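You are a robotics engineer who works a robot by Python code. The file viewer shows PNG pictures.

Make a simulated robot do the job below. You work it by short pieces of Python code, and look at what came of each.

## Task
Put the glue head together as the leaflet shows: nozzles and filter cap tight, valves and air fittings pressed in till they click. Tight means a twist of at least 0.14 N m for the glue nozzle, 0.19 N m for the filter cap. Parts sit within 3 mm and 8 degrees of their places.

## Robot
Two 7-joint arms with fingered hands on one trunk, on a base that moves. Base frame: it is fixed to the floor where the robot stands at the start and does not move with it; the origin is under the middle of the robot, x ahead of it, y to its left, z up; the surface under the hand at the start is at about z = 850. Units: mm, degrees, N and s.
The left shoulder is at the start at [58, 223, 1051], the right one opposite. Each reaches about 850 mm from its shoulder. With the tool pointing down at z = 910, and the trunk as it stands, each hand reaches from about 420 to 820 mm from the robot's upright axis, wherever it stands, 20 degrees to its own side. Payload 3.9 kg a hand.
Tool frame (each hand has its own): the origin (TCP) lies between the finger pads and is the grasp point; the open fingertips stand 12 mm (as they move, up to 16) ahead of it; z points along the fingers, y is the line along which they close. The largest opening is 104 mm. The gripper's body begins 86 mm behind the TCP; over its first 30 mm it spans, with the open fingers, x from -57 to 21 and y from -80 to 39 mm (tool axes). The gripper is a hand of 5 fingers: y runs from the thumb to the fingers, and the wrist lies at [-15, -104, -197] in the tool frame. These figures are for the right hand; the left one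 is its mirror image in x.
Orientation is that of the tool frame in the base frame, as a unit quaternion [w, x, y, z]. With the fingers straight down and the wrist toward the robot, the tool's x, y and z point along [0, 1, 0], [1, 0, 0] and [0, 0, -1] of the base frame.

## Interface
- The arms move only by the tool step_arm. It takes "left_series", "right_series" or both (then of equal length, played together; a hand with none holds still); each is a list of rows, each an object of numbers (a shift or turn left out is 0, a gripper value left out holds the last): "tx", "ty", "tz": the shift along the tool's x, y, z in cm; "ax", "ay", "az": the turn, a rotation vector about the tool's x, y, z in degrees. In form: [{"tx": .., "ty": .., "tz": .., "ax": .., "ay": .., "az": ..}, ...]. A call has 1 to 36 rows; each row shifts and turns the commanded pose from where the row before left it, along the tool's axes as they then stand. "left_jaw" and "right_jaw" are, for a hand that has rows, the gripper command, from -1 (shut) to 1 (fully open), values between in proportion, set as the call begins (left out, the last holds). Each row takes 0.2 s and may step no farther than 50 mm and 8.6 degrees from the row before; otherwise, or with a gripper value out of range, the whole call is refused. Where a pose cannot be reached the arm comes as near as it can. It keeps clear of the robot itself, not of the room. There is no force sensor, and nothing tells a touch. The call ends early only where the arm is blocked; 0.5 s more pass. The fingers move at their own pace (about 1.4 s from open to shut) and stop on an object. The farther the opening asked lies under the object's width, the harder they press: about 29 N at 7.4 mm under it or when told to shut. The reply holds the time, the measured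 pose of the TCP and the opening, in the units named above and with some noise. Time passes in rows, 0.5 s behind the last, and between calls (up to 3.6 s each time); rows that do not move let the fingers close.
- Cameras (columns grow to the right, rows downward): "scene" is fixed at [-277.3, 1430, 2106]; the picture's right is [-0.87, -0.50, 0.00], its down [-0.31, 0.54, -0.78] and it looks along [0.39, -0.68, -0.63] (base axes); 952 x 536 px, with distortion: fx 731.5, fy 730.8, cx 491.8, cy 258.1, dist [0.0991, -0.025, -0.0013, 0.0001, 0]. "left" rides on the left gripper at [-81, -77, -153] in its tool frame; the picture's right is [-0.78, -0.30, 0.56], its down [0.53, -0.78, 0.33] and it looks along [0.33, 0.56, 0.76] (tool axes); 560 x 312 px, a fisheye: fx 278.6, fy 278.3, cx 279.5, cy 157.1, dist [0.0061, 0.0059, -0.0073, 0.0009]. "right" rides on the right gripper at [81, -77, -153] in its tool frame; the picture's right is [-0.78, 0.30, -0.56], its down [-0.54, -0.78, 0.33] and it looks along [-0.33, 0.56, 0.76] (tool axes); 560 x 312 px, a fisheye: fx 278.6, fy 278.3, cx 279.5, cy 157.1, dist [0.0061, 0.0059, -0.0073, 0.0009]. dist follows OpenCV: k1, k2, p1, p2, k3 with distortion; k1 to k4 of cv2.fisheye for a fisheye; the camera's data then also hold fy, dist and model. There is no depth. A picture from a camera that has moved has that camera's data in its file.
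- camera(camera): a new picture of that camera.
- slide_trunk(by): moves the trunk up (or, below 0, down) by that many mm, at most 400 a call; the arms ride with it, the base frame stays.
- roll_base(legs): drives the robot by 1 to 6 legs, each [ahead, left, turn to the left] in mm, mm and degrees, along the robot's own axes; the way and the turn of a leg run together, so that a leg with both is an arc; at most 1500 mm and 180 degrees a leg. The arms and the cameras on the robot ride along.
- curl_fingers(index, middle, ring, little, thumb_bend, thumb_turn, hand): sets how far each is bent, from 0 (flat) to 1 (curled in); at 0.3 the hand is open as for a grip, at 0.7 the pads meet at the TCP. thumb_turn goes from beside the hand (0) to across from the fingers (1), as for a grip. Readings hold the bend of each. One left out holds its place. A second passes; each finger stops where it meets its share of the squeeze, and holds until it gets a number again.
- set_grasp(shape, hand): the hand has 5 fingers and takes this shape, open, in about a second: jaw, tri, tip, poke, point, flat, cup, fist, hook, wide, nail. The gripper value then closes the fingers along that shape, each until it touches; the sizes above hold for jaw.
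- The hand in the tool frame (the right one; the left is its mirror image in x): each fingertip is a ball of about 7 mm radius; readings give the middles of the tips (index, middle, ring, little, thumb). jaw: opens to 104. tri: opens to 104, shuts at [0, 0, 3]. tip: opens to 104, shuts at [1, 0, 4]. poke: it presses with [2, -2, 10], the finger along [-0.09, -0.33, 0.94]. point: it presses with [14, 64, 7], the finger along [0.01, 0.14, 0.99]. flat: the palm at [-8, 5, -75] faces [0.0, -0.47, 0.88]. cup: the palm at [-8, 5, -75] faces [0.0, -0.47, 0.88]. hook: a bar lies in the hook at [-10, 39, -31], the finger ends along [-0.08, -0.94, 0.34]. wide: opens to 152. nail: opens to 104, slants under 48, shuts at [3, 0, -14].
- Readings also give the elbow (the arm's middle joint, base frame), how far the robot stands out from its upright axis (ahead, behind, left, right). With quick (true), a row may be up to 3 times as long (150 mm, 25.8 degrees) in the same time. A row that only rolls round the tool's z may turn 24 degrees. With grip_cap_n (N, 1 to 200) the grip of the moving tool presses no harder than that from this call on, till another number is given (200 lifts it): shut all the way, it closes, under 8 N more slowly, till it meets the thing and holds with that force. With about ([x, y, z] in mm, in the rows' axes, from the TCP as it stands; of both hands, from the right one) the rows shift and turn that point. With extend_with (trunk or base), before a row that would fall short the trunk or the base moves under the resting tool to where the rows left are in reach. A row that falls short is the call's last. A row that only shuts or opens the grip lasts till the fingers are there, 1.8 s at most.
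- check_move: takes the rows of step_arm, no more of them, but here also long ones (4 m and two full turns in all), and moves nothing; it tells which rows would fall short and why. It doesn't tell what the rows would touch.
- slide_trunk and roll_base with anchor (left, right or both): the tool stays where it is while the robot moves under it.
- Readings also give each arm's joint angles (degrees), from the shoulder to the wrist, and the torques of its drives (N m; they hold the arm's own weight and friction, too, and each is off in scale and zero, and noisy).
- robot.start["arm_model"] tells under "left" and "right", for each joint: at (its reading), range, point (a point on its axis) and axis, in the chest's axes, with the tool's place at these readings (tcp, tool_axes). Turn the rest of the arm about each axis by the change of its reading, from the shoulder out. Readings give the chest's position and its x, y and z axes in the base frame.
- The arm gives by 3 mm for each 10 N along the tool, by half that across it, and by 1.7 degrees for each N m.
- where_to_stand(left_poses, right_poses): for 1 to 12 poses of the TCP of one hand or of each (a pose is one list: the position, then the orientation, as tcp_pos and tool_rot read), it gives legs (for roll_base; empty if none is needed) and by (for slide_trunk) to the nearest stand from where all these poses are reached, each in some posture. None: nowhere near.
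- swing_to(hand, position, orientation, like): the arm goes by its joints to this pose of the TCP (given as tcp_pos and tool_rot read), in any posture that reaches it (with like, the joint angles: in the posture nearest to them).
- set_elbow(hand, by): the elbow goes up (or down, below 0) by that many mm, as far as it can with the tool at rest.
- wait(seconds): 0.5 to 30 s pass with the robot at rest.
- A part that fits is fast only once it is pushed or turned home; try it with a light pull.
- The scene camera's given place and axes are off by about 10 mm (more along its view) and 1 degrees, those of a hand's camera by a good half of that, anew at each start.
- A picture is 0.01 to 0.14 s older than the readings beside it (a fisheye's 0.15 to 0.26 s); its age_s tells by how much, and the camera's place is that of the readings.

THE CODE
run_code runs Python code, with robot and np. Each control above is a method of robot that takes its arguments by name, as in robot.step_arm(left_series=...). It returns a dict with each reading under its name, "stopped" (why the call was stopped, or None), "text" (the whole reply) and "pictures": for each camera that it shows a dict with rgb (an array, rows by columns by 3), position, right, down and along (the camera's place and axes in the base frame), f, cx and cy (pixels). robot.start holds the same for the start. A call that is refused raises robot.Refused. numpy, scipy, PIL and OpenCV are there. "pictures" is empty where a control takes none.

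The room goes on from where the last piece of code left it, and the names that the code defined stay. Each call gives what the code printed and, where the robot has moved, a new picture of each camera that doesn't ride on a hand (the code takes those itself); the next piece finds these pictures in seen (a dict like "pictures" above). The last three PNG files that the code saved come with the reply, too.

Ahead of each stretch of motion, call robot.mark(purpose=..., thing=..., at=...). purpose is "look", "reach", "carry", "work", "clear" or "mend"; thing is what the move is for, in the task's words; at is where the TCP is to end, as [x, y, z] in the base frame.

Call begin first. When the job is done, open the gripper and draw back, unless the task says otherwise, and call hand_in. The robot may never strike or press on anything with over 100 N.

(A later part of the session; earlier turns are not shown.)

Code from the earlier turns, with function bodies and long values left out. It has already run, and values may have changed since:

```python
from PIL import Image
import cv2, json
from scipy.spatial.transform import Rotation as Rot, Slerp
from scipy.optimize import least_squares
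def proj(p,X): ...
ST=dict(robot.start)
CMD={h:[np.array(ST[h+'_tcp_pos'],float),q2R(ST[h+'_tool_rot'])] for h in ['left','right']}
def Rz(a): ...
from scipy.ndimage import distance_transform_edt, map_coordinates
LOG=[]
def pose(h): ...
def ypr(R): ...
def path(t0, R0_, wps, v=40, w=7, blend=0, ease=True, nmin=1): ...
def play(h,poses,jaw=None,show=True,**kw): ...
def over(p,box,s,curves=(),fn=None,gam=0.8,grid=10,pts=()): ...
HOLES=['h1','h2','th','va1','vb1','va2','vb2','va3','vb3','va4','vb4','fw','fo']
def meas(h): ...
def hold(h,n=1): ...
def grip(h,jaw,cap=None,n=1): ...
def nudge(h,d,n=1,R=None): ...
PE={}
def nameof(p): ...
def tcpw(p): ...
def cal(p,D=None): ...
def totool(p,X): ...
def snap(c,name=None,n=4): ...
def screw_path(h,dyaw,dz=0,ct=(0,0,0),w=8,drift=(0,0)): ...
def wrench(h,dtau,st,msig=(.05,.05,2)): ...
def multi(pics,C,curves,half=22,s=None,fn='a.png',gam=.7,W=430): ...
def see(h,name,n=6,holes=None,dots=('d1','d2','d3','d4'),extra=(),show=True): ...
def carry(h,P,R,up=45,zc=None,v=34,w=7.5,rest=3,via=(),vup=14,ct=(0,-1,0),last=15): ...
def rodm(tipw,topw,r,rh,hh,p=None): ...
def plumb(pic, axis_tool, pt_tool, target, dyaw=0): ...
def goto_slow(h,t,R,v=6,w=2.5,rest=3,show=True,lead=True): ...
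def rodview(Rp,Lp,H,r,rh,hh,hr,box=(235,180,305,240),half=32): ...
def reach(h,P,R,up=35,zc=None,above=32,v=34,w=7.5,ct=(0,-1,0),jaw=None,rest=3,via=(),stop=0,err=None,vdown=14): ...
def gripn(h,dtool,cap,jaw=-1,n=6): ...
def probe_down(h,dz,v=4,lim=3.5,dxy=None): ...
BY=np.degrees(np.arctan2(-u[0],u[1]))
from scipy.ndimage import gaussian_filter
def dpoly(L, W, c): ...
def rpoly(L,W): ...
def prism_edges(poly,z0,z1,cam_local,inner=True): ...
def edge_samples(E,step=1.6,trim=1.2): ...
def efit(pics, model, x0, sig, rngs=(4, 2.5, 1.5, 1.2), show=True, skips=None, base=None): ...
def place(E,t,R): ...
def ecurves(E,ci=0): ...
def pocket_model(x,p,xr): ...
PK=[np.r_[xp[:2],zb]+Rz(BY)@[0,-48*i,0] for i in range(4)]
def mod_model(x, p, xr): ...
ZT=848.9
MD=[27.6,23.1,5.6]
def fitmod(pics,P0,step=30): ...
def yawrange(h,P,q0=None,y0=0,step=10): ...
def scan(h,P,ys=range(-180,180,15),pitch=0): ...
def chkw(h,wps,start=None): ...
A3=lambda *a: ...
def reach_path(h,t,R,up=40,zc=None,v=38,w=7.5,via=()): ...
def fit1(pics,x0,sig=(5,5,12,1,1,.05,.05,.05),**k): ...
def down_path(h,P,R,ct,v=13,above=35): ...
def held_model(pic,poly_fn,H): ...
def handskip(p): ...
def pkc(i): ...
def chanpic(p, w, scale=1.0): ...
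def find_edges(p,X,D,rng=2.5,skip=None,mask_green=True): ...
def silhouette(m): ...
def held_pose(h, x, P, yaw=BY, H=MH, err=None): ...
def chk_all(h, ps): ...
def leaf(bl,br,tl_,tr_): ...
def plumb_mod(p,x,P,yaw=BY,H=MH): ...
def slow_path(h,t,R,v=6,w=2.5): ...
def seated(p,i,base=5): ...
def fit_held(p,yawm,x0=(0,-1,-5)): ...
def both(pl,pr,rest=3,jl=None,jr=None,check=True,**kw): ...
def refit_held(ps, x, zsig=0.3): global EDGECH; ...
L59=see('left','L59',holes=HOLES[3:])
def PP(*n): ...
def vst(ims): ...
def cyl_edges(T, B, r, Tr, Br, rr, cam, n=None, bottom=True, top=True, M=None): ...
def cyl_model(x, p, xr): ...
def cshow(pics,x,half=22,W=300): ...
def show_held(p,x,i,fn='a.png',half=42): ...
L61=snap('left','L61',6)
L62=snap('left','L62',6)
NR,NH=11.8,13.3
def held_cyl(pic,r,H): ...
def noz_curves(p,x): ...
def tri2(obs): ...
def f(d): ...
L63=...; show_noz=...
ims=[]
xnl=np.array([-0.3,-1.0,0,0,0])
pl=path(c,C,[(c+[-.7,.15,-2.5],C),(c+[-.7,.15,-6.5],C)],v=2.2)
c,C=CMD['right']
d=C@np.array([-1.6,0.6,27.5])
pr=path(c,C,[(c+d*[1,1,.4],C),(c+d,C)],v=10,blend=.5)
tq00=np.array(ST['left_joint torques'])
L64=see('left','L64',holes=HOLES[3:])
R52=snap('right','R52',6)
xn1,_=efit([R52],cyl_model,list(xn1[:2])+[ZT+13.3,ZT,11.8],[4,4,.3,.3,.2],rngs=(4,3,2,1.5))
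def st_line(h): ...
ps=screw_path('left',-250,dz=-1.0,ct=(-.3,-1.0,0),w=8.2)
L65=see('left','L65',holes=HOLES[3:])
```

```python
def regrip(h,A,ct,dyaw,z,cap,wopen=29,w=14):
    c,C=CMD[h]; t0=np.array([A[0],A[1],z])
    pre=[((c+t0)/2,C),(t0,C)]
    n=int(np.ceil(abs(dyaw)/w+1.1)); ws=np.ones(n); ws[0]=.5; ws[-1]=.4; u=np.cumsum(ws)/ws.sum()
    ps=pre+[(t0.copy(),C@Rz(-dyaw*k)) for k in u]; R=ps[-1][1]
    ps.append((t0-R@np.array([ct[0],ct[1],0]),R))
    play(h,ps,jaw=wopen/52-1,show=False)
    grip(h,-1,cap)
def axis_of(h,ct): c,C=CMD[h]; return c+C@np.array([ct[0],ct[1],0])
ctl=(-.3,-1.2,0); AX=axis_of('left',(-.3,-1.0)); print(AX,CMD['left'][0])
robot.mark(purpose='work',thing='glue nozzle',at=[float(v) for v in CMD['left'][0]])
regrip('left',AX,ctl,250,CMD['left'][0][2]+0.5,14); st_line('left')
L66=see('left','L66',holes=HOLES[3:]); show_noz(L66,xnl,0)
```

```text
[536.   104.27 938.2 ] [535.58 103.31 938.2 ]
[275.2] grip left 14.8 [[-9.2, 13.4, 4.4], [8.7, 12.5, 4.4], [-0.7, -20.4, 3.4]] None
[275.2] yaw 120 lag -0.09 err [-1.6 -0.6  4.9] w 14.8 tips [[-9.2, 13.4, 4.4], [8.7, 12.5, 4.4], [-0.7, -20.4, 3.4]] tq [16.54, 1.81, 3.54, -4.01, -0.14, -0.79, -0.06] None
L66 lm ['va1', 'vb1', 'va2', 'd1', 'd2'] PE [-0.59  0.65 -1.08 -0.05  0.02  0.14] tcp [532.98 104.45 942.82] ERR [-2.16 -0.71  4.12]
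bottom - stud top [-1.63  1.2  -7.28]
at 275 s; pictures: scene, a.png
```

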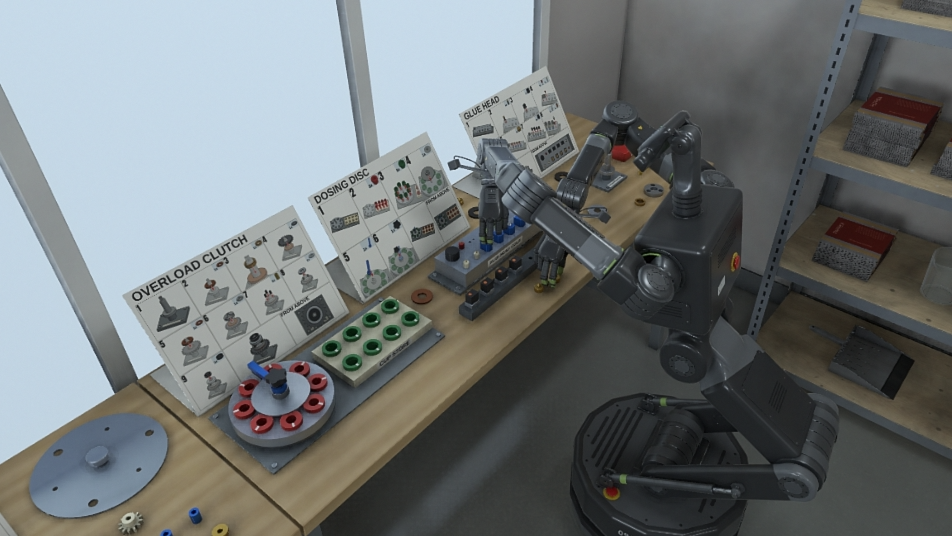

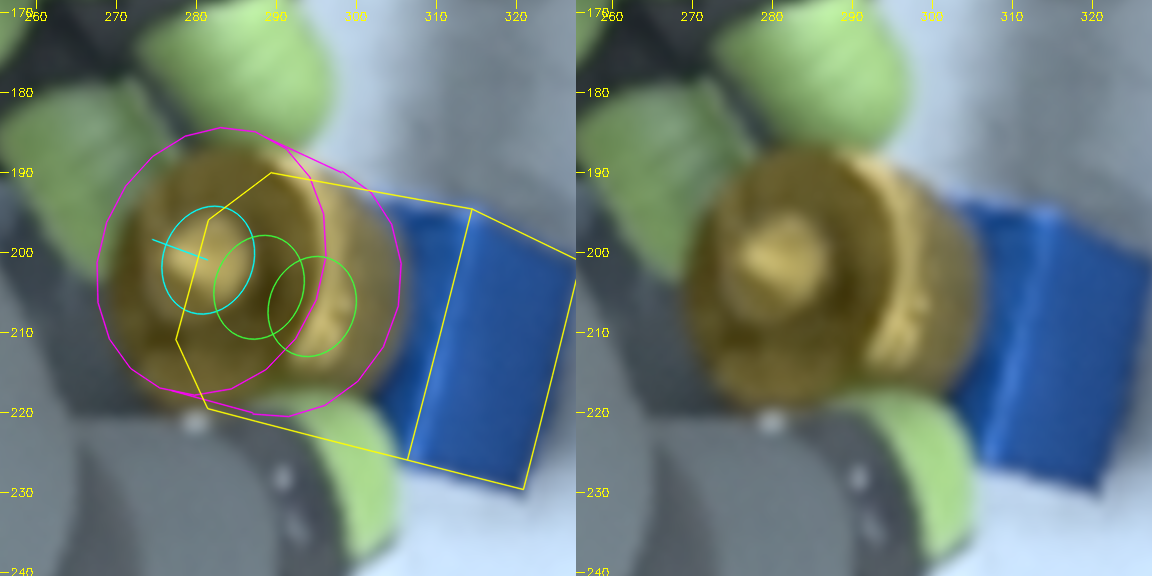

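```python
ctl=(-.4,-2.2,0)
def tight_sig(h):
    ft=np.array(ST[h+'_fingertips']); return abs(ft[4][0]+0.5)>2.0 or abs(ST[h+'_joint torques'][6])>0.2
for k in range(2):
    play('left',screw_path('left',-125,dz=-0.45,ct=ctl,w=8.2),show=False); st_line('left')
    if tight_sig('left'): break
L67=see('left','L67',holes=HOLES[3:]); show_noz(L67,[-.4,-2.2,0,0,0],0)
```

```text
[279.2] yaw -5 lag -0.11 err [-3.  -0.2  5.3] w 14.6 tips [[-9.2, 11.4, 4.1], [8.7, 12.5, 4.4], [0.1, -18.1, 2.6]] tq [14.84, -0.47, 7.11, -3.0, -0.6, 0.25, -0.03] None
[283.2] yaw -130 lag 0.23 err [-2.9  0.8  6.5] w 14.7 tips [[-7.8, 11.5, 4.8], [8.7, 12.5, 4.4], [0.8, -17.6, 2.9]] tq [17.8, -0.77, 5.47, -0.76, 0.91, -0.33, 0.05] None
L67 lm ['d2', 'd3', 'd4'] PE [ 0.09 -1.62 -1.04  0.02 -0.01  0.12] tcp [533.17 100.55 943.18] ERR [-2.31 -0.96  5.38]
bottom - stud top [-1.16 -0.05 -6.92]
at 283 s; pictures: scene, a.png
```

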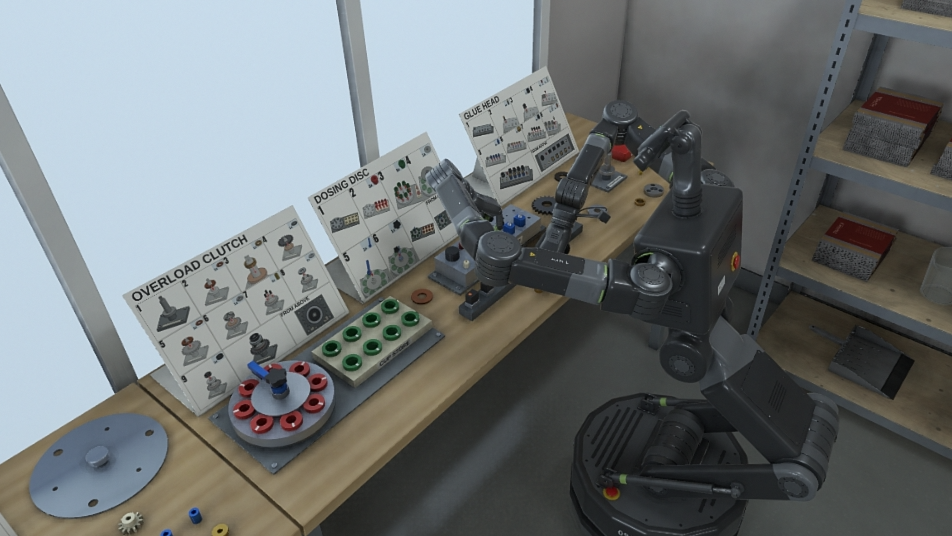

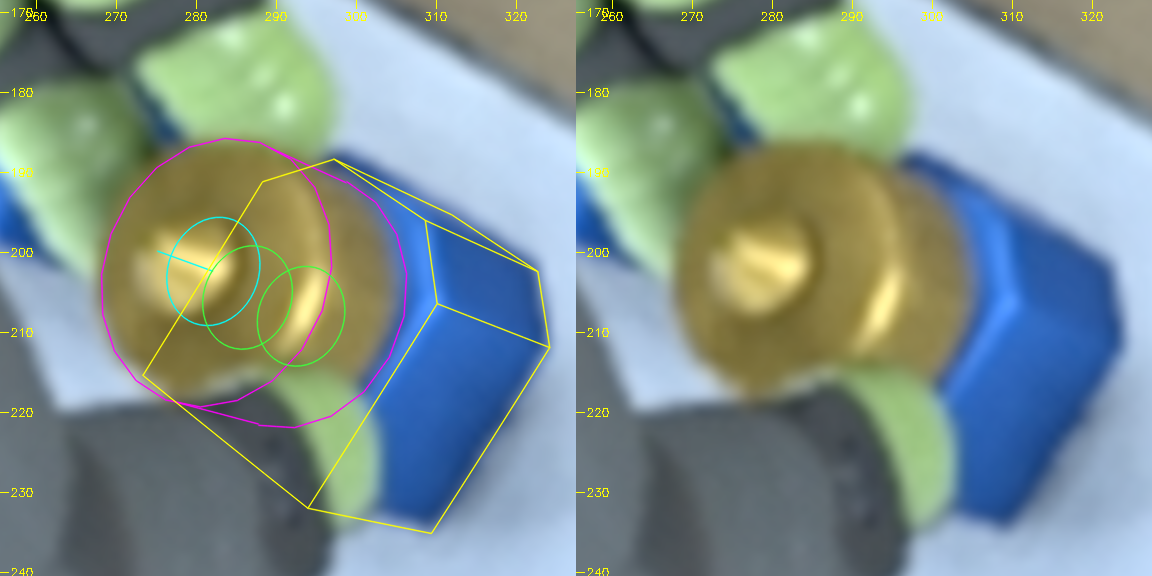

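```python
def lk(pa,pb,mask):
    A=pa['rgbf'].astype(np.float32); B=pb['rgbf'].astype(np.float32); vs,us=np.nonzero(mask)
    a=gaussian_filter(A,(.6,.6,0))[vs,us]; Bs=gaussian_filter(B,(.6,.6,0))
    def f(d):
        b=np.stack([map_coordinates(Bs[...,c],[vs+d[1],us+d[0]],order=3) for c in range(3)],-1); return (b*d[2]-a).ravel()
    s=least_squares(f,[0.01,0.01,1.],loss='soft_l1',f_scale=4); return s.x.round(2),np.sqrt(np.mean(s.fun**2)).round(1)
def pmask(*polys):
    m=np.zeros((312,560),np.uint8)
    for p in polys: cv2.fillPoly(m,[np.array(p,np.int32)],1)
    return m>0
print('L65->L67 nozzle',lk(L65,L67,pmask([(272,193),(290,190),(300,194),(305,203),(302,210),(290,211),(272,209)])))
print('   nozzle rim',lk(L65,L67,pmask([(298,190),(303,193),(306,203),(304,211),(300,210),(302,203)])))
print('   module top',lk(L65,L67,pmask([(305,192),(309,194),(313,205),(306,218),(304,214),(307,204)])))
print('   module all',lk(L65,L67,pmask([(306,190),(324,199),(326,212),(311,236),(305,232),(307,204)])))
print('L64->L66 nozzle',lk(L64,L66,pmask([(272,193),(290,189),(300,192),(306,203),(302,210),(290,211),(272,209)])))
print('   module',lk(L64,L66,pmask([(306,190),(318,191),(314,215),(309,229),(305,226),(308,204)])))
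for p in (L64,L65):
    q=cal(p); P=np.r_[PK[0][:2],938]; print(proj(q,P-[0,0,1])-proj(q,P))
```

```text
L65->L67 nozzle (array([0.07, 0.98, 1.01]), np.float64(3.2))
   nozzle rim (array([0.13, 0.26, 0.96]), np.float64(2.6))
   module top (array([-0.  ,  0.32,  0.98]), np.float64(3.0))
   module all (array([0.63, 0.39, 1.  ]), np.float64(3.0))
L64->L66 nozzle (array([0.91, 2.18, 0.96]), np.float64(4.8))
   module (array([0.08, 0.44, 0.91]), np.float64(6.8))
[[0.73 0.27]]
[[0.75 0.27]]
at 283 s; pictures: none, as the robot has not moved
```

```python
AX=axis_of('left',ctl); print(AX)
def regrip_parts(h,A,ct,dyaw,z,w=14):
    c,C=CMD[h]; t0=np.array([A[0],A[1],z])
    pre=[((c+t0)/2,C),(t0,C)]
    n=int(np.ceil(abs(dyaw)/w+1.1)); ws=np.ones(n); ws[0]=.5; ws[-1]=.4; u=np.cumsum(ws)/ws.sum()
    ps=[(t0.copy(),C@Rz(-dyaw*k)) for k in u]; R=ps[-1][1]
    ps.append((t0-R@np.array([ct[0],ct[1],0]),R)); return pre,ps
pre,ps=regrip_parts('left',AX,ctl,250,CMD['left'][0][2]+0.3)
play('left',pre,jaw=30/52-1,show=False); st_line('left')
L68=see('left','L68',holes=HOLES[3:])
play('left',ps+[ps[-1]],show=False); st_line('left')
L69=see('left','L69',holes=HOLES[3:])
def fit_stack(pics,i,z0=944.5):
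    # module top and nozzle in each picture; the module fixes each picture's sideways error
    out=[]
    for p in pics:
        q=cal(p); mask_c=proj(q,np.r_[PK[i][:2],z0-6])[0]
        skip=lambda uv:np.linalg.norm(uv-mask_c,axis=1)<21
        xs,_=efit([p],mod_model,np.r_[PK[i][:2],BY,927.5,903.4,MD],[1.5,1.5,.7,.01,.01,.01,.01,.01],rngs=(2.5,1.5,1.2),skips=[skip],show=False)
        PE[nameof(p)][:2]-=xs[:2]-PK[i][:2]; out.append(xs[:2]-PK[i][:2])
    x,_=efit(pics,cyl_model,list(PK[i][:2])+[z0,z0-NH,11.7],[1,1,2,2,.1],rngs=(2.5,1.5,1.2))
    print('module shifts',np.round(out,2).tolist(),'nozzle off',x[:2]-PK[i][:2]); return x
x=fit_stack([L68,L69],0)
def stack_show(pics,i,x,half=24):
    xs=np.r_[PK[i][:2],BY,927.5,903.4,MD]
    a=multi(pics,np.r_[PK[i][:2],930],lambda q:ecurves(cyl_model(x,q,x))+ecurves(mod_model(xs,q,xs),2),half=half,fn=None,W=560)
    b=multi(pics,np.r_[PK[i][:2],930],[],half=half,fn=None,W=560); Image.fromarray(vst([a,b])).save('a.png')
stack_show([L68,L69],0,x)
```

```text
[536.58 103.45 937.8 ]
[284.8] yaw -130 lag 0.27 err [-3.1 -1.   5.4] w 30.2 tips [[-9.6, 22.2, 3.9], [8.7, 22.5, 3.6], [0.0, -23.0, 3.5]] tq [17.6, -0.15, 5.86, -0.69, 0.77, -0.04, -0.02] None
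L68 lm ['d2', 'd3', 'd4'] PE [ 0.75 -0.45 -0.74 -0.   -0.01  0.  ] tcp [533.95 101.76 943.95] ERR [-2.63 -1.69  5.85]
[289.8] yaw 120 lag -0.20 err [-2.1  0.9  6.9] w 30.2 tips [[-9.6, 22.2, 3.9], [8.7, 22.5, 3.6], [0.0, -23.0, 3.5]] tq [17.39, 2.19, 3.74, -3.44, -0.12, -0.74, 0.04] None
L69 lm ['va1', 'vb1', 'va2', 'd1', 'd2'] PE [ 0.68 -2.83 -1.88 -0.03  0.01  0.22] tcp [533.29 103.63 943.08] ERR [-1.85 -1.53  4.98]
fit [535.95 102.53 944.01 932.02  11.89] n 117 inl 100
module shifts [[-0.63, 0.32], [0.74, -0.66]] nozzle off [ 0.54 -0.02]
at 290 s; pictures: scene, a.png
```

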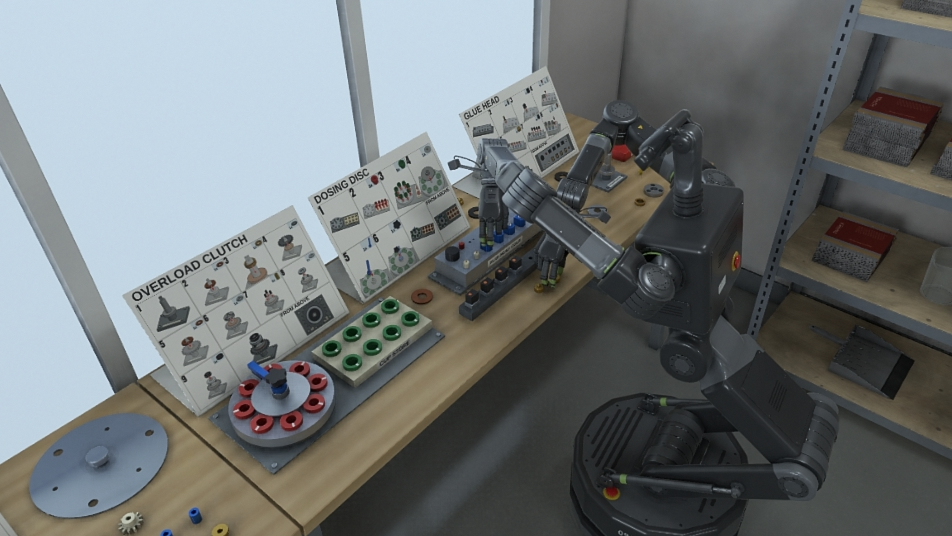

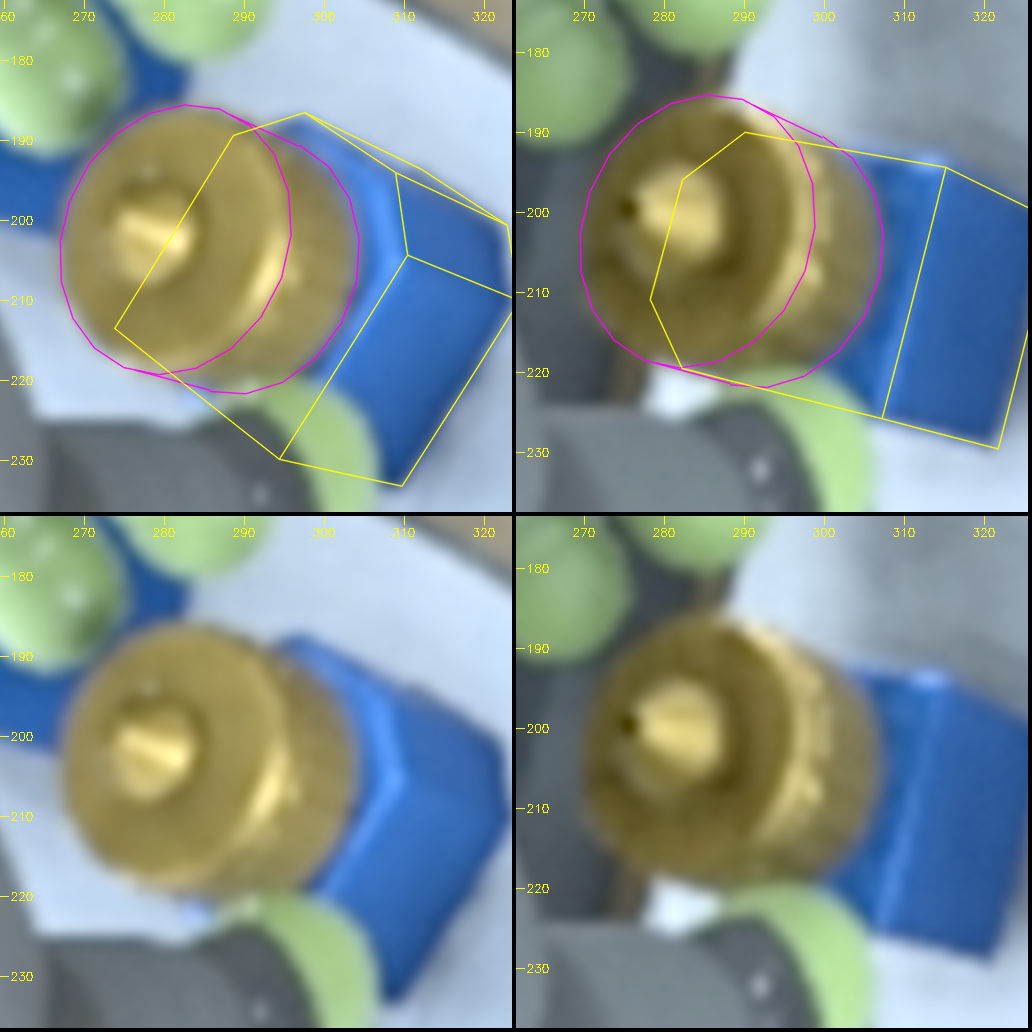

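```python
def noz_height(p,i,z0=944.0,show=True):
    q=cal(p); mc=proj(q,np.r_[PK[i][:2],z0-6])[0]
    skip=lambda uv:np.linalg.norm(uv-mc,axis=1)<21.5
    xs,n1=efit([p],mod_model,np.r_[PK[i][:2],BY,927.5,903.4,MD],[1.5,1.5,.7,.01,.01,.01,.01,.01],rngs=(2.5,1.5,1.2),skips=[skip],show=False)
    v=(xs[:2]-q['position'][:2]); v/=np.linalg.norm(v); s=np.array([-v[1],v[0]])
    def m(x,p,xr):
        f=lambda x:(np.r_[xs[:2]+s*x[1],x[0]],np.r_[xs[:2]+s*x[1],x[0]-12.2],11.85)
        return cyl_edges(*f(x),*f(xr),p['position'])
    x,n2=efit([p],m,[z0,0],[3,1.5],rngs=(2.5,1.5,1.2),show=False)
    if show: print(nameof(p),'yaw',round(ypr(tcpw(p)[1])[0]),'module',(xs[:2]-PK[i][:2]).round(2),round(xs[2],1),n1,'nozzle top, side',x.round(2),n2)
    return x
for p in (L64,L66,L69,L65,L67,L68): noz_height(p,0)
```

```text
L64 yaw 120 module [ 0.72 -0.21] -9.5 33 nozzle top, side [946.64  -0.47] 21
L66 yaw 120 module [ 0.34 -0.56] -9.3 31 nozzle top, side [943.47  -0.33] 29
L69 yaw 120 module [ 0.31 -0.1 ] -9.2 36 nozzle top, side [943.72  -0.15] 46
L65 yaw -130 module [-1.17  0.89] -8.4 42 nozzle top, side [943.8   -0.41] 28
L67 yaw -130 module [-0.8  0.4] -9.0 57 nozzle top, side [944.46  -0.75] 25
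L68 yaw -130 module [0.   0.01] -5.2 41 nozzle top, side [944.2    0.51] 52
at 290 s; pictures: none, as the robot has not moved
```

```python
print(type(LOG),len(LOG),type(LOG[-1]), list(LOG[-1].keys()) if isinstance(LOG[-1],dict) else LOG[-1])
for s in LOG:
    try:
        if 60<s['time']<150:
            t=np.array(s['left_tcp_pos']); 
            if np.linalg.norm(t[:2]-[600,190])<40:
                q=s['left_tool_rot']; R=Rot.from_quat([q[1],q[2],q[3],q[0]]).as_matrix()
                print(s['time'],t,round(ypr(R)[0]),s['left_width'],s['left_joint torques'],[s['left_fingertips'][i] for i in (4,)])
    except Exception as e: print(e); break
```

```text
<class 'list'> 117 <class 'dict'> ['stopped', 'text', 'time', 'left_tcp_pos', 'left_tool_rot', 'left_width', 'left_shape', 'left_bend', 'left_fingertips', 'left_joint angles', 'left_joint torques', 'left_elbow', 'right_tcp_pos', 'right_tool_rot', 'right_width', 'right_shape', 'right_bend', 'right_fingertips', 'right_joint angles', 'right_joint torques', 'right_elbow', "left joints allow a turn about the tool's z of", 'trunk travel left (down, up)', 'robot x, y, heading', 'stands out', 'chest position', 'chest axes']
66.5 [592.8 181.5 970.3] 120 58.0 [18.65, 1.58, 2.73, -4.28, -0.29, -0.6, 0.01] [[0.1, -36.9, 2.7]]
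68.0 [592.9 183.8 925.3] 120 58.0 [17.88, 0.7, 2.93, -4.3, -0.33, -0.69, -0.04] [[0.1, -36.9, 2.7]]
69.9 [593.1 183.3 924.3] 120 28.6 [18.21, 0.27, 3.29, -3.76, -0.16, -0.67, -0.09] [[0.1, -26.0, 2.6]]
76.9 [592.9 179.4 923.5] -130 29.2 [17.0, 0.99, 2.89, -1.64, -0.15, -0.57, -0.02] [[1.2, -25.0, 3.6]]
79.2 [593.3 181.5 922.1] -130 56.7 [18.53, -0.19, 3.73, -0.99, 0.65, -0.38, -0.06] [[-0.1, -37.5, 3.4]]
84.1 [594.8 181.2 922.4] 120 56.7 [18.65, 1.2, 3.6, -3.18, -0.39, -0.6, -0.09] [[-0.1, -37.5, 3.4]]
85.6 [595.  181.3 922.3] 120 31.1 [18.87, 0.26, 3.95, -3.45, -0.28, -0.54, 0.03] [[0.5, -24.3, 2.6]]
89.9 [595.3 182.2 922.1] -10 28.9 [14.12, -5.42, 9.06, -0.48, 0.71, 1.78, 0.23] [[0.5, -23.3, 2.9]]
91.3 [595.2 182.8 919.3] -32 28.6 [14.68, -3.57, 7.75, -1.43, 0.52, 1.09, 0.08] [[-1.1, -24.6, 3.1]]
94.8 [594.4 180.5 919.8] -133 28.0 [18.17, -0.65, 3.71, -0.03, 0.86, -0.92, 0.05] [[0.0, -23.1, 2.8]]
96.0 [594.5 180.5 919.8] -140 28.4 [18.9, -0.17, 2.5, -2.03, 0.56, -0.63, 0.02] [[0.0, -23.1, 2.8]]
97.0 [594.5 180.5 919.8] -140 29.0 [18.79, -0.09, 2.81, -2.31, 0.65, -0.56, 0.01] [[0.0, -23.1, 2.8]]
98.7 [594.5 180.4 919.6] -140 56.9 [19.13, 0.17, 2.86, -2.6, 0.67, -0.5, -0.01] [[-0.1, -37.0, 3.4]]
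104.3 [594.6 182.8 923.1] 120 56.9 [17.86, 0.56, 3.06, -3.57, -0.32, -0.76, -0.07] [[-0.1, -37.0, 3.4]]
105.9 [594.3 183.2 922.7] 120 29.9 [18.68, 1.23, 3.51, -3.15, -0.25, -0.67, -0.01] [[0.1, -24.0, 2.7]]
110.8 [596.  180.7 921.9] -40 27.6 [16.58, -1.49, 7.44, -2.94, -0.3, 0.83, -0.07] [[-0.8, -24.2, 2.9]]
114.3 [593.9 182.1 921.1] -132 27.1 [20.75, 0.67, 4.27, -0.26, 0.84, -0.31, 0.01] [[-0.1, -24.3, 2.8]]
115.7 [595.7 182.2 921.7] -132 26.8 [26.57, 0.05, 6.48, -1.15, 1.6, -0.35, -0.06] [[-1.4, -24.4, 2.8]]
116.3 [595.6 182.1 921.2] -132 26.8 [23.04, -0.61, 4.99, -0.66, 1.35, -0.26, -0.06] [[0.7, -23.4, 2.7]]
118.0 [594.9 181.5 923.5] -132 57.9 [19.33, 0.65, 3.73, -0.46, 0.67, -0.3, -0.04] [[0.1, -36.8, 3.4]]
123.4 [593.8 184.  922. ] 120 57.6 [18.04, 0.44, 3.29, -3.82, -0.34, -0.66, -0.09] [[0.1, -36.8, 3.4]]
125.3 [593.7 184.2 921.8] 120 26.6 [18.45, 0.83, 3.52, -3.62, -0.22, -0.67, 0.01] [[0.3, -25.2, 2.7]]
132.5 [595.9 179.6 923.1] -131 25.7 [20.97, 1.16, 3.3, -1.02, 0.15, -1.55, -0.23] [[-5.3, -24.1, 2.5]]
133.0 [596.1 179.4 923.2] -131 25.5 [20.65, 1.36, 3.5, -0.95, 0.18, -1.62, -0.25] [[-5.3, -24.1, 2.5]]
134.6 [594.7 182.3 922.9] -132 57.3 [19.22, -0.14, 3.71, -0.65, 0.73, -0.29, 0.0] [[0.0, -37.6, 3.5]]
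at 290 s; pictures: none, as the robot has not moved
```

```python
play('left',nudge('left',[0,0,1.3],1),show=False); grip('left',-1,14); st_line('left')
L70=see('left','L70',holes=HOLES[3:],show=False); noz_height(L70,0)
tq00=np.array(ST['left_joint torques'])
play('left',nudge('left',[0,0,-3.2],2),show=False); st_line('left'); print(wrench('left',np.array(ST['left_joint torques'])-tq00,ST)[0])
L71=see('left','L71',holes=HOLES[3:],show=False); noz_height(L71,0)
ims=[over(cal(p),(260,178,330,238),6,[],gam=.7,grid=10) for p in (L69,L70,L71)]
Image.fromarray(np.hstack(ims)).save('a.png')
```

```text
[291.5] grip left 16.1 [[-9.1, 15.2, 3.9], [8.5, 15.0, 4.5], [0.0, -14.5, 3.0]] None
[291.5] yaw 120 lag -0.34 err [-1.3 -1.7  5.1] w 16.1 tips [[-9.1, 15.2, 3.9], [8.5, 15.0, 4.5], [0.0, -14.5, 3.0]] tq [16.65, 2.49, 3.17, -3.72, -0.26, -1.32, 0.02] None
L70 yaw 120 module [0.51 0.1 ] -9.5 41 nozzle top, side [944.87  -0.4 ] 26
[292.5] yaw 120 lag 0.27 err [-1.7 -1.1  7.4] w 16.9 tips [[-9.3, 15.5, 2.8], [9.1, 14.7, 3.0], [-0.5, -14.2, 2.8]] tq [14.48, 2.83, 2.71, -2.81, 0.2, -1.28, -0.01] None
[-2.04  0.49 -4.1  -0.01  0.01  0.07]
L71 yaw 120 module [0.01 0.91] -9.1 30 nozzle top, side [945.65  -0.28] 23
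at 293 s; pictures: scene, a.png
```

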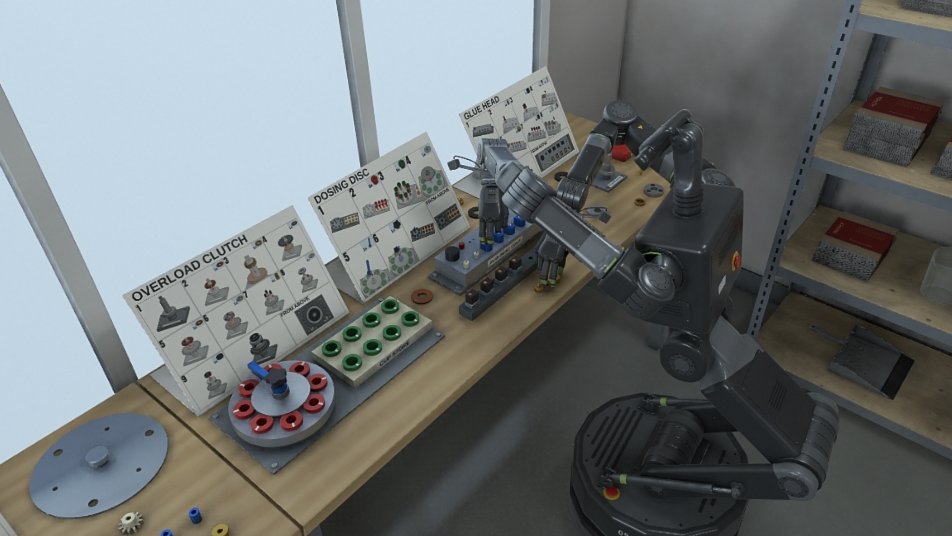

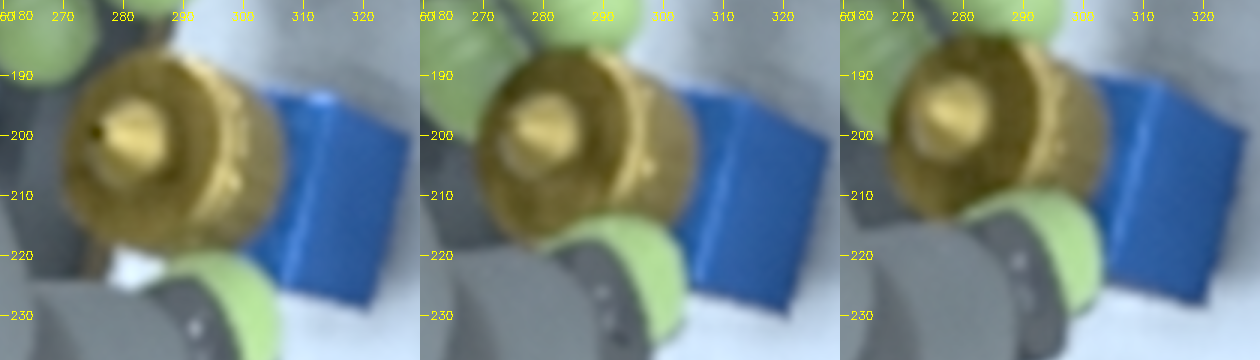

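```python
ims=[over(cal(p),(262,178,318,228),10,[],gam=.6,grid=5) for p in (L69,L70,L71,L66)]
Image.fromarray(vst([np.hstack(ims[:2]),np.hstack(ims[2:])])).save('a.png')
for p in (L63,L64,L65,L66,L67,L68,L69,L70,L71):
    m,ends=held_cyl(p,11.85,12.2); x,n=efit([p],m,[-.3,-1.2,0,0,0],[2,2,.7,6,6],rngs=(2.5,1.5,1.2),show=False); print(nameof(p),x,n)
```

```text
L63 [-0.08 -0.88 -0.05  8.66 -7.44] 28
L64 [-0.23 -1.66 -0.41 10.33 -7.04] 23
L65 [-0.45 -1.22 -0.11  0.89  1.06] 27
L66 [-0.22 -2.63  0.01  3.6  -7.61] 33
L67 [-0.31 -1.55  0.13  0.2   0.63] 23
L68 [-0.05 -1.68 -0.45  1.85  1.77] 49
L69 [-0.67 -2.42 -0.05  2.94 -7.28] 44
L70 [-0.03 -1.66 -0.09  5.57 -8.94] 28
L71 [-0.54  0.48 -0.11  0.22 -0.53] 24
at 293 s; pictures: a.png
```

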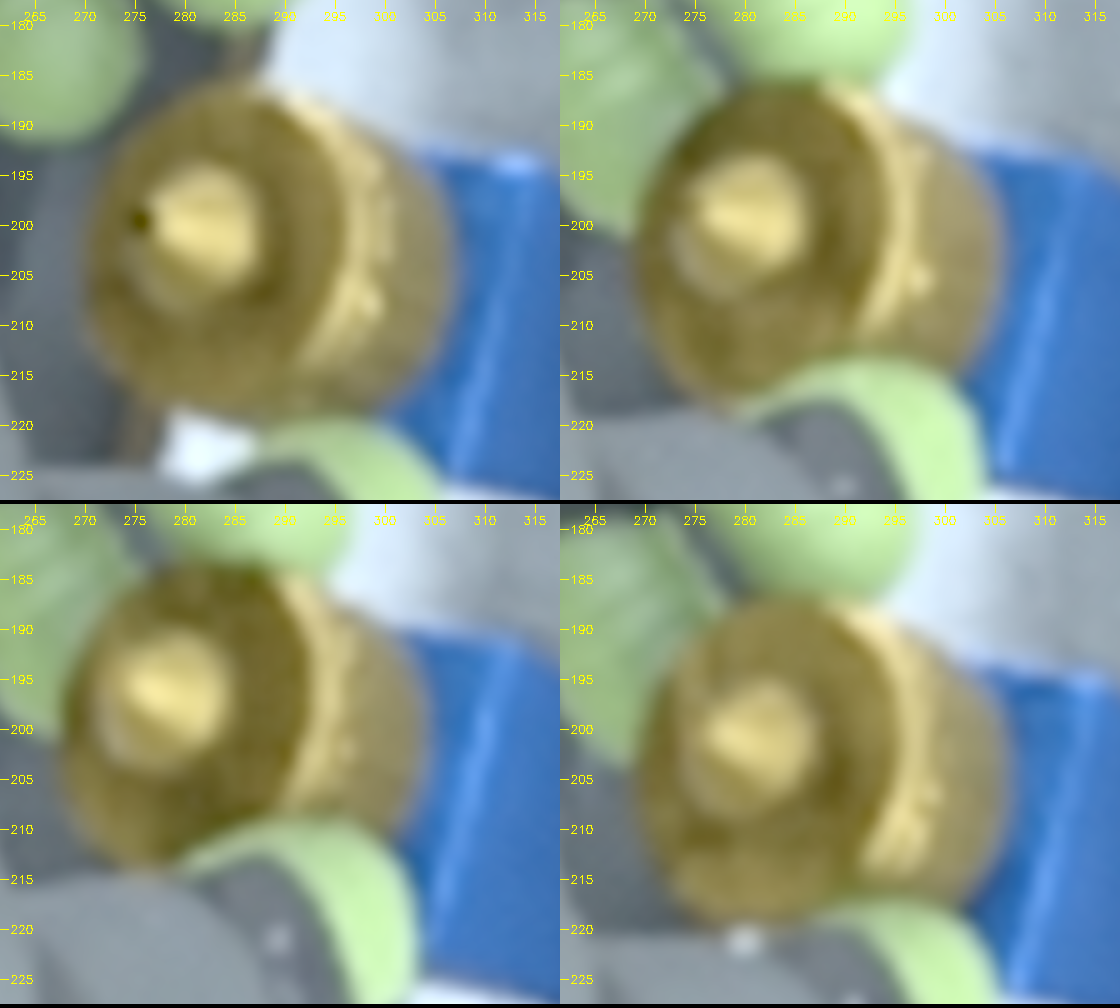

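```python
ctl=(-.4,-1.8,0)
play('left',screw_path('left',-125,dz=-1.2,ct=ctl,w=8.2),show=False); st_line('left')
L72=see('left','L72',holes=HOLES[3:]); noz_height(L72,0)
ims=[over(cal(p),(255,175,330,240),8,[],gam=.6,grid=5) for p in (L72,L59)]
Image.fromarray(np.hstack(ims)).save('a.png')
```

```text
[296.3] yaw -5 lag 0.22 err [-2.8 -0.1  7. ] w 16.7 tips [[-9.1, 12.2, 2.3], [9.1, 14.7, 3.0], [0.3, -15.2, 3.3]] tq [11.57, -0.71, 5.16, -3.06, -0.84, 0.21, 0.0] None
L72 lm ['va2', 'vb2'] PE [ 3.66  2.2  -0.04 -0.07  0.01  0.16] tcp [538.74 106.06 942.05] ERR [0.53 2.01 7.05]
L72 yaw -5 module [2.99 1.95] -10.9 40 nozzle top, side [945.31   0.23] 18
at 296 s; pictures: scene, a.png
```

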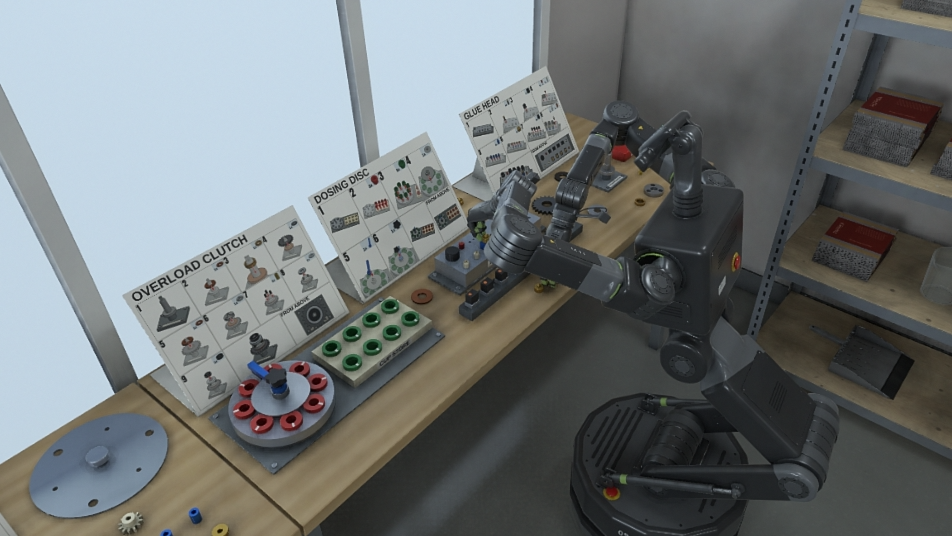

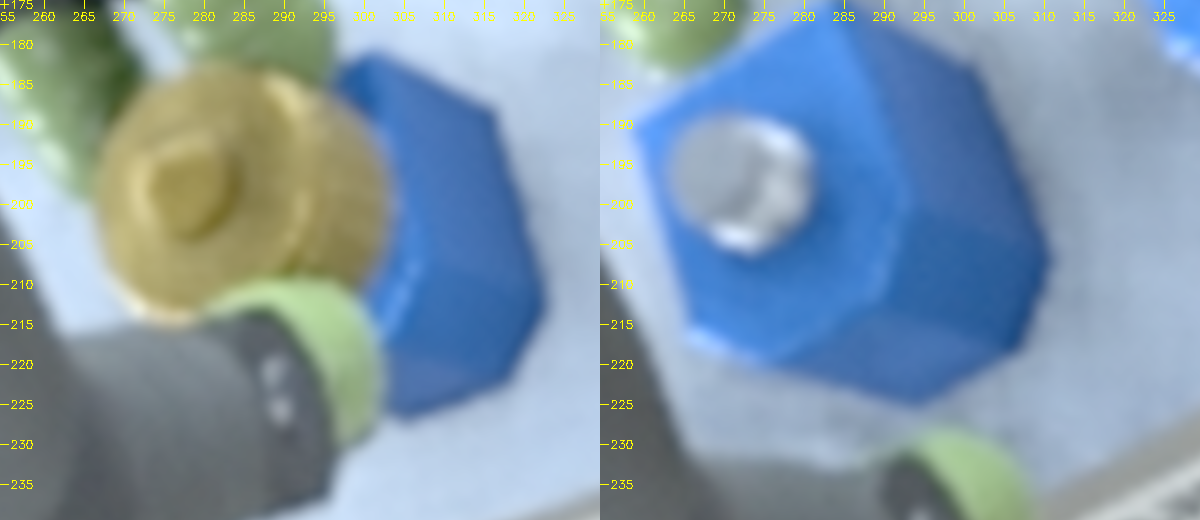

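```python
play('left',screw_path('left',-125,dz=-0.4,ct=ctl,w=8.2),show=False); st_line('left')
L73=see('left','L73',holes=HOLES[3:]); noz_height(L73,0)
ims=[over(cal(p),(255,175,330,240),8,[],gam=.6,grid=5) for p in (L67,L73)]
Image.fromarray(np.hstack(ims)).save('a.png')
```

```text
[300.2] yaw -130 lag 0.01 err [-1.4  1.1  7. ] w 15.6 tips [[-9.1, 12.2, 2.3], [9.1, 14.7, 3.0], [1.5, -15.5, 2.7]] tq [15.49, -0.93, 5.56, 0.61, 1.16, -0.21, 0.0] None
L73 lm ['d2', 'd3', 'd4'] PE [-0.04 -0.42 -0.25  0.01 -0.    0.05] tcp [533.78 102.56 941.67] ERR [-1.75  0.39  7.07]
L73 yaw -130 module [-0.94  0.12] -8.3 63 nozzle top, side [944.07  -0.95] 18
at 300 s; pictures: scene, a.png
```

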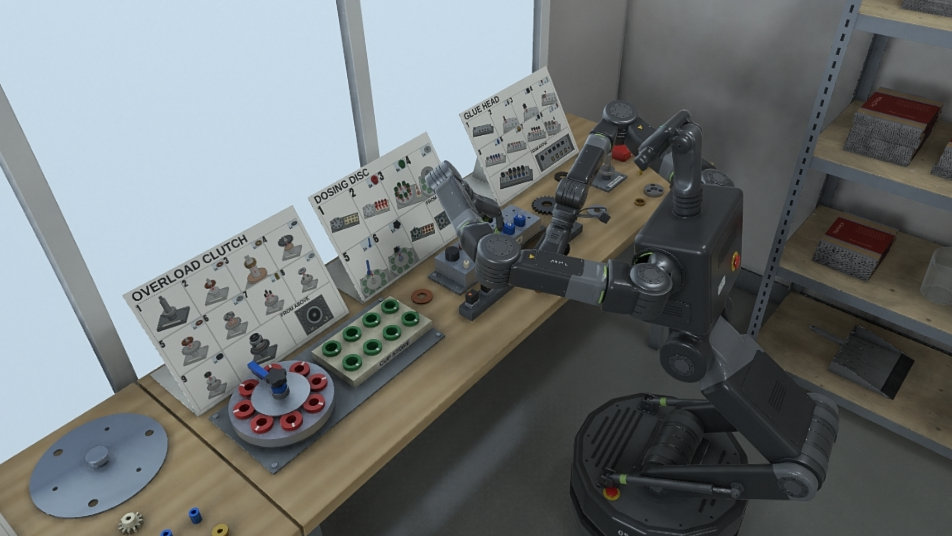

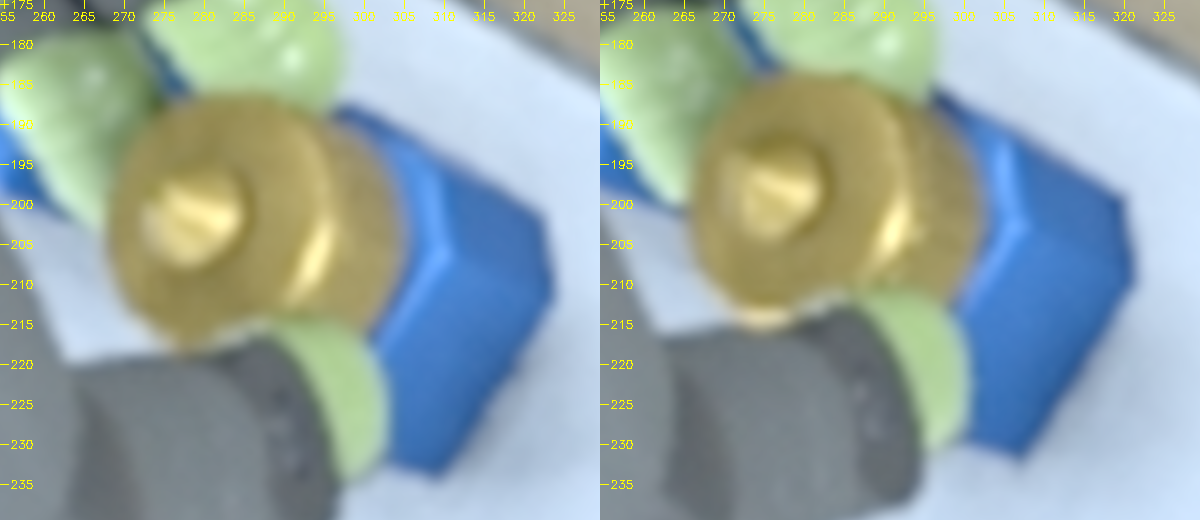

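```python
AX=np.array([536.8,103.3,0])
pre,ps=regrip_parts('left',AX,(-.4,-1.5),250,938.0)
play('left',pre,jaw=30/52-1,show=False); st_line('left')
L74=see('left','L74',holes=HOLES[3:]); noz_height(L74,0)
print('L68->L74 nozzle',lk(L68,L74,pmask([(272,193),(290,190),(300,194),(305,203),(302,210),(290,211),(272,209)])))
print('   module',lk(L68,L74,pmask([(306,190),(316,195),(316,212),(306,222),(303,218),(307,204)])))
ims=[over(cal(p),(255,175,330,240),8,[],gam=.6,grid=5) for p in (L68,L74)]
Image.fromarray(np.hstack(ims)).save('a.png')
```

```text
[301.1] yaw -130 lag 0.01 err [-3.3  0.7  6.5] w 23.6 tips [[-9.2, 18.7, 3.2], [11.0, 18.3, 3.4], [1.4, -21.4, 2.5]] tq [17.88, 0.23, 6.03, -0.89, 0.86, -0.07, 0.05] None
L74 lm ['d2', 'd3', 'd4'] PE [ 1.04 -1.15 -1.96 -0.02 -0.01 -0.04] tcp [533.94 103.17 943.34] ERR [-2.86 -0.13  5.34]
L74 yaw -130 module [-0.78  0.64] -8.3 51 nozzle top, side [942.92  -0.49] 28
L68->L74 nozzle (array([-0.24, -2.18,  1.02]), np.float64(3.3))
   module (array([-0.06, -0.08,  1.1 ]), np.float64(5.2))
at 301 s; pictures: scene, a.png
```

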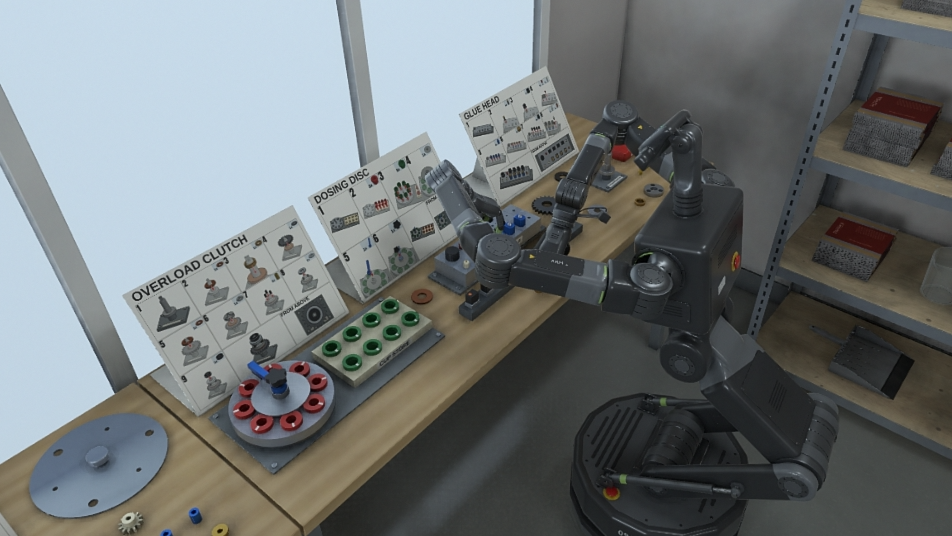

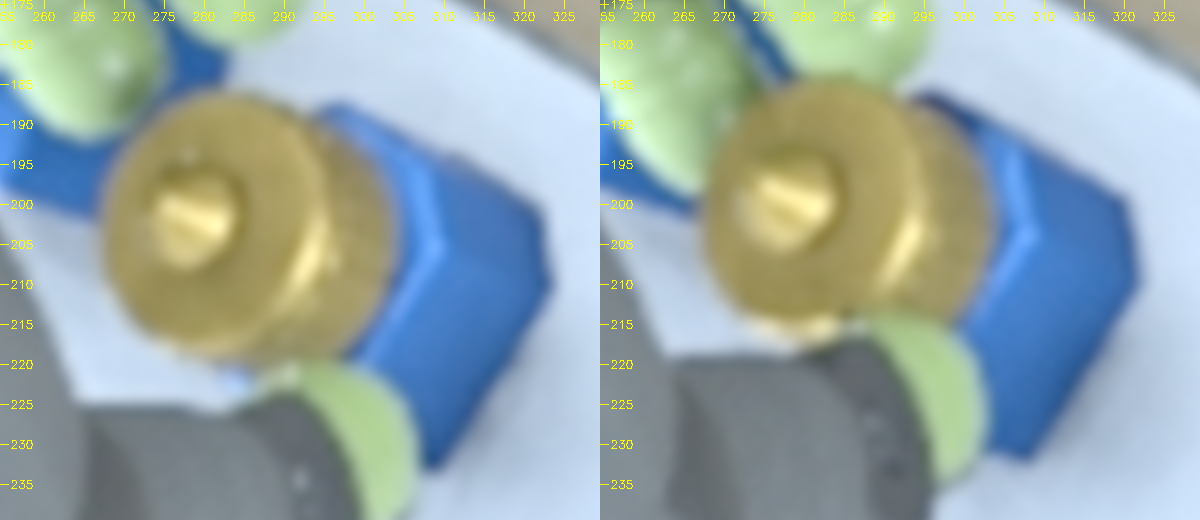

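```python
play('left',hold('left',1)+ps,show=False); st_line('left')
L75=see('left','L75',holes=HOLES[3:],show=False); noz_height(L75,0)
grip('left',-1,14)
ctl=(-.4,-1.5,0)
def stroke_path(h,dyaw,dz,ct,press=0,w=8.2):
    ps=screw_path(h,dyaw,dz=dz,ct=ct,w=w)
    return [(t-[0,0,press*min(1,(i+1)/2)],R) for i,(t,R) in enumerate(ps)]
for k in range(2):
    play('left',stroke_path('left',-125,-0.55,ctl,press=2.2 if k==0 else 0),show=False); st_line('left')
    if tight_sig('left'): break
L76=see('left','L76',holes=HOLES[3:]); noz_height(L76,0)
ims=[over(cal(p),(255,175,330,240),5,[],gam=.6,grid=5) for p in (L69,L75,L73,L76)]
Image.fromarray(vst([np.hstack(ims[:2]),np.hstack(ims[2:])])).save('a.png')
```

```text
[305.8] yaw 120 lag 0.13 err [-2.6  0.2  5.9] w 29.7 tips [[-9.5, 22.1, 3.5], [8.7, 22.0, 3.6], [0.7, -22.5, 2.8]] tq [16.44, 1.73, 3.66, -3.78, 0.0, -0.8, -0.02] None
L75 yaw 120 module [ 1.05 -0.55] -9.5 47 nozzle top, side [942.94  -0.14] 43
[306.9] grip left 17.7 [[-8.8, 13.4, 3.8], [8.9, 12.8, 4.2], [0.0, -20.7, 3.4]] None
[311.5] yaw -5 lag 0.22 err [-2.1  0.4  7. ] w 15.7 tips [[-9.0, 13.5, 3.8], [9.2, 12.3, 3.8], [1.0, -19.0, 3.5]] tq [13.84, -1.76, 6.02, -2.49, -0.37, 0.18, 0.01] None
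[315.4] yaw -130 lag 0.38 err [-2.9 -0.9  6.3] w 15.0 tips [[-9.4, 12.1, 4.5], [8.8, 10.6, 3.4], [1.0, -19.0, 3.5]] tq [17.74, -0.81, 5.97, -0.16, 1.09, -0.3, 0.12] None
L76 lm ['d2', 'd3', 'd4'] PE [-0.3  -0.95  0.13 -0.02  0.   -0.02] tcp [532.83 100.2  941.3 ] ERR [-3.31 -1.7   6.6 ]
L76 yaw -130 module [-0.9   0.56] -8.3 49 nozzle top, side [943.08  -1.28] 21
at 315 s; pictures: scene, a.png
```

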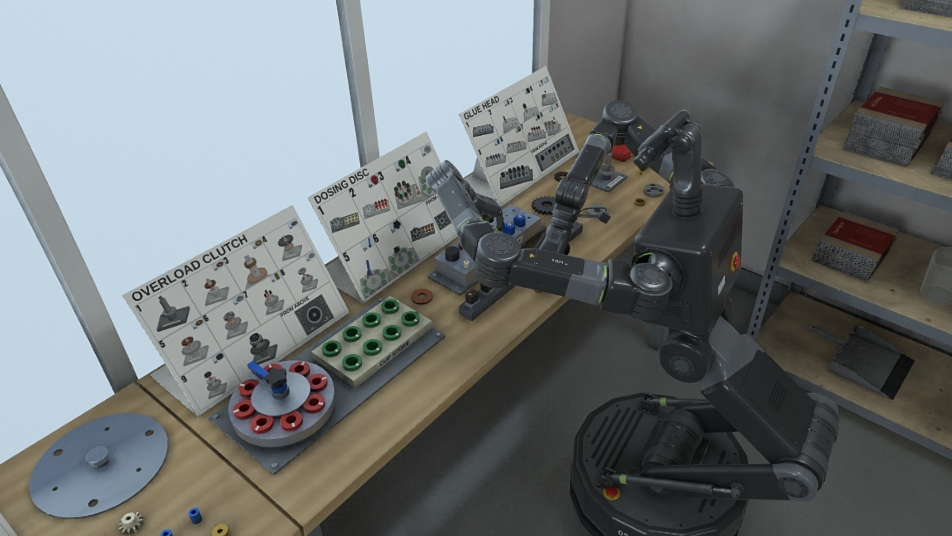

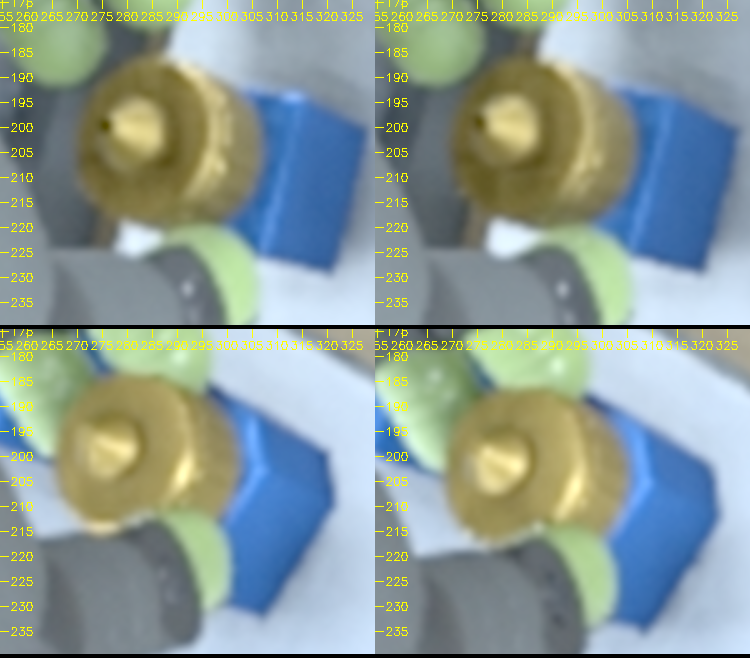

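```python
def regrip2(h,A,ct,dyaw,z,cap,wopen=30,look=None,i=0,z0=943):
    pre,ps=regrip_parts(h,A,ct,dyaw,z)
    play(h,hold(h,1)+pre+ps+([ps[-1]] if look else []),jaw=wopen/52-1,show=False)
    p=None
    if look:
        p=see(h,look,holes=HOLES[3:],show=False); noz_height(p,i,z0)
    grip(h,-1,cap); return p
def stroke(h,parts,ct,press,rate=0.0034):
    for k,a in enumerate(parts):
        play(h,stroke_path(h,-a,-a*rate,ct,press=press if k==0 else 0),show=False); st_line(h)
        if tight_sig(h) or ST['stopped']: return True
    return False
AX=np.array([537.0,103.4,0])
L77=regrip2('left',AX,ctl,250,937.4,14,look='L77',z0=942)
tight=stroke('left',(125,125),ctl,1.5); print(tight)
```

```text
L77 yaw 120 module [ 1.2 -0.7] -9.2 38 nozzle top, side [941.9   -0.46] 44
[323.3] grip left 15.0 [[-8.8, 13.0, 4.8], [7.6, 11.9, 3.8], [0.5, -19.2, 3.3]] None
[327.3] yaw -5 lag 0.54 err [-1.2  5.1  7.2] w 9.3 tips [[-10.9, 13.6, 4.1], [8.8, 3.0, 1.9], [4.7, -11.6, 1.1]] tq [13.89, -4.24, 9.85, -0.08, 0.71, 2.53, 0.26] None
True
at 327 s; pictures: scene
```

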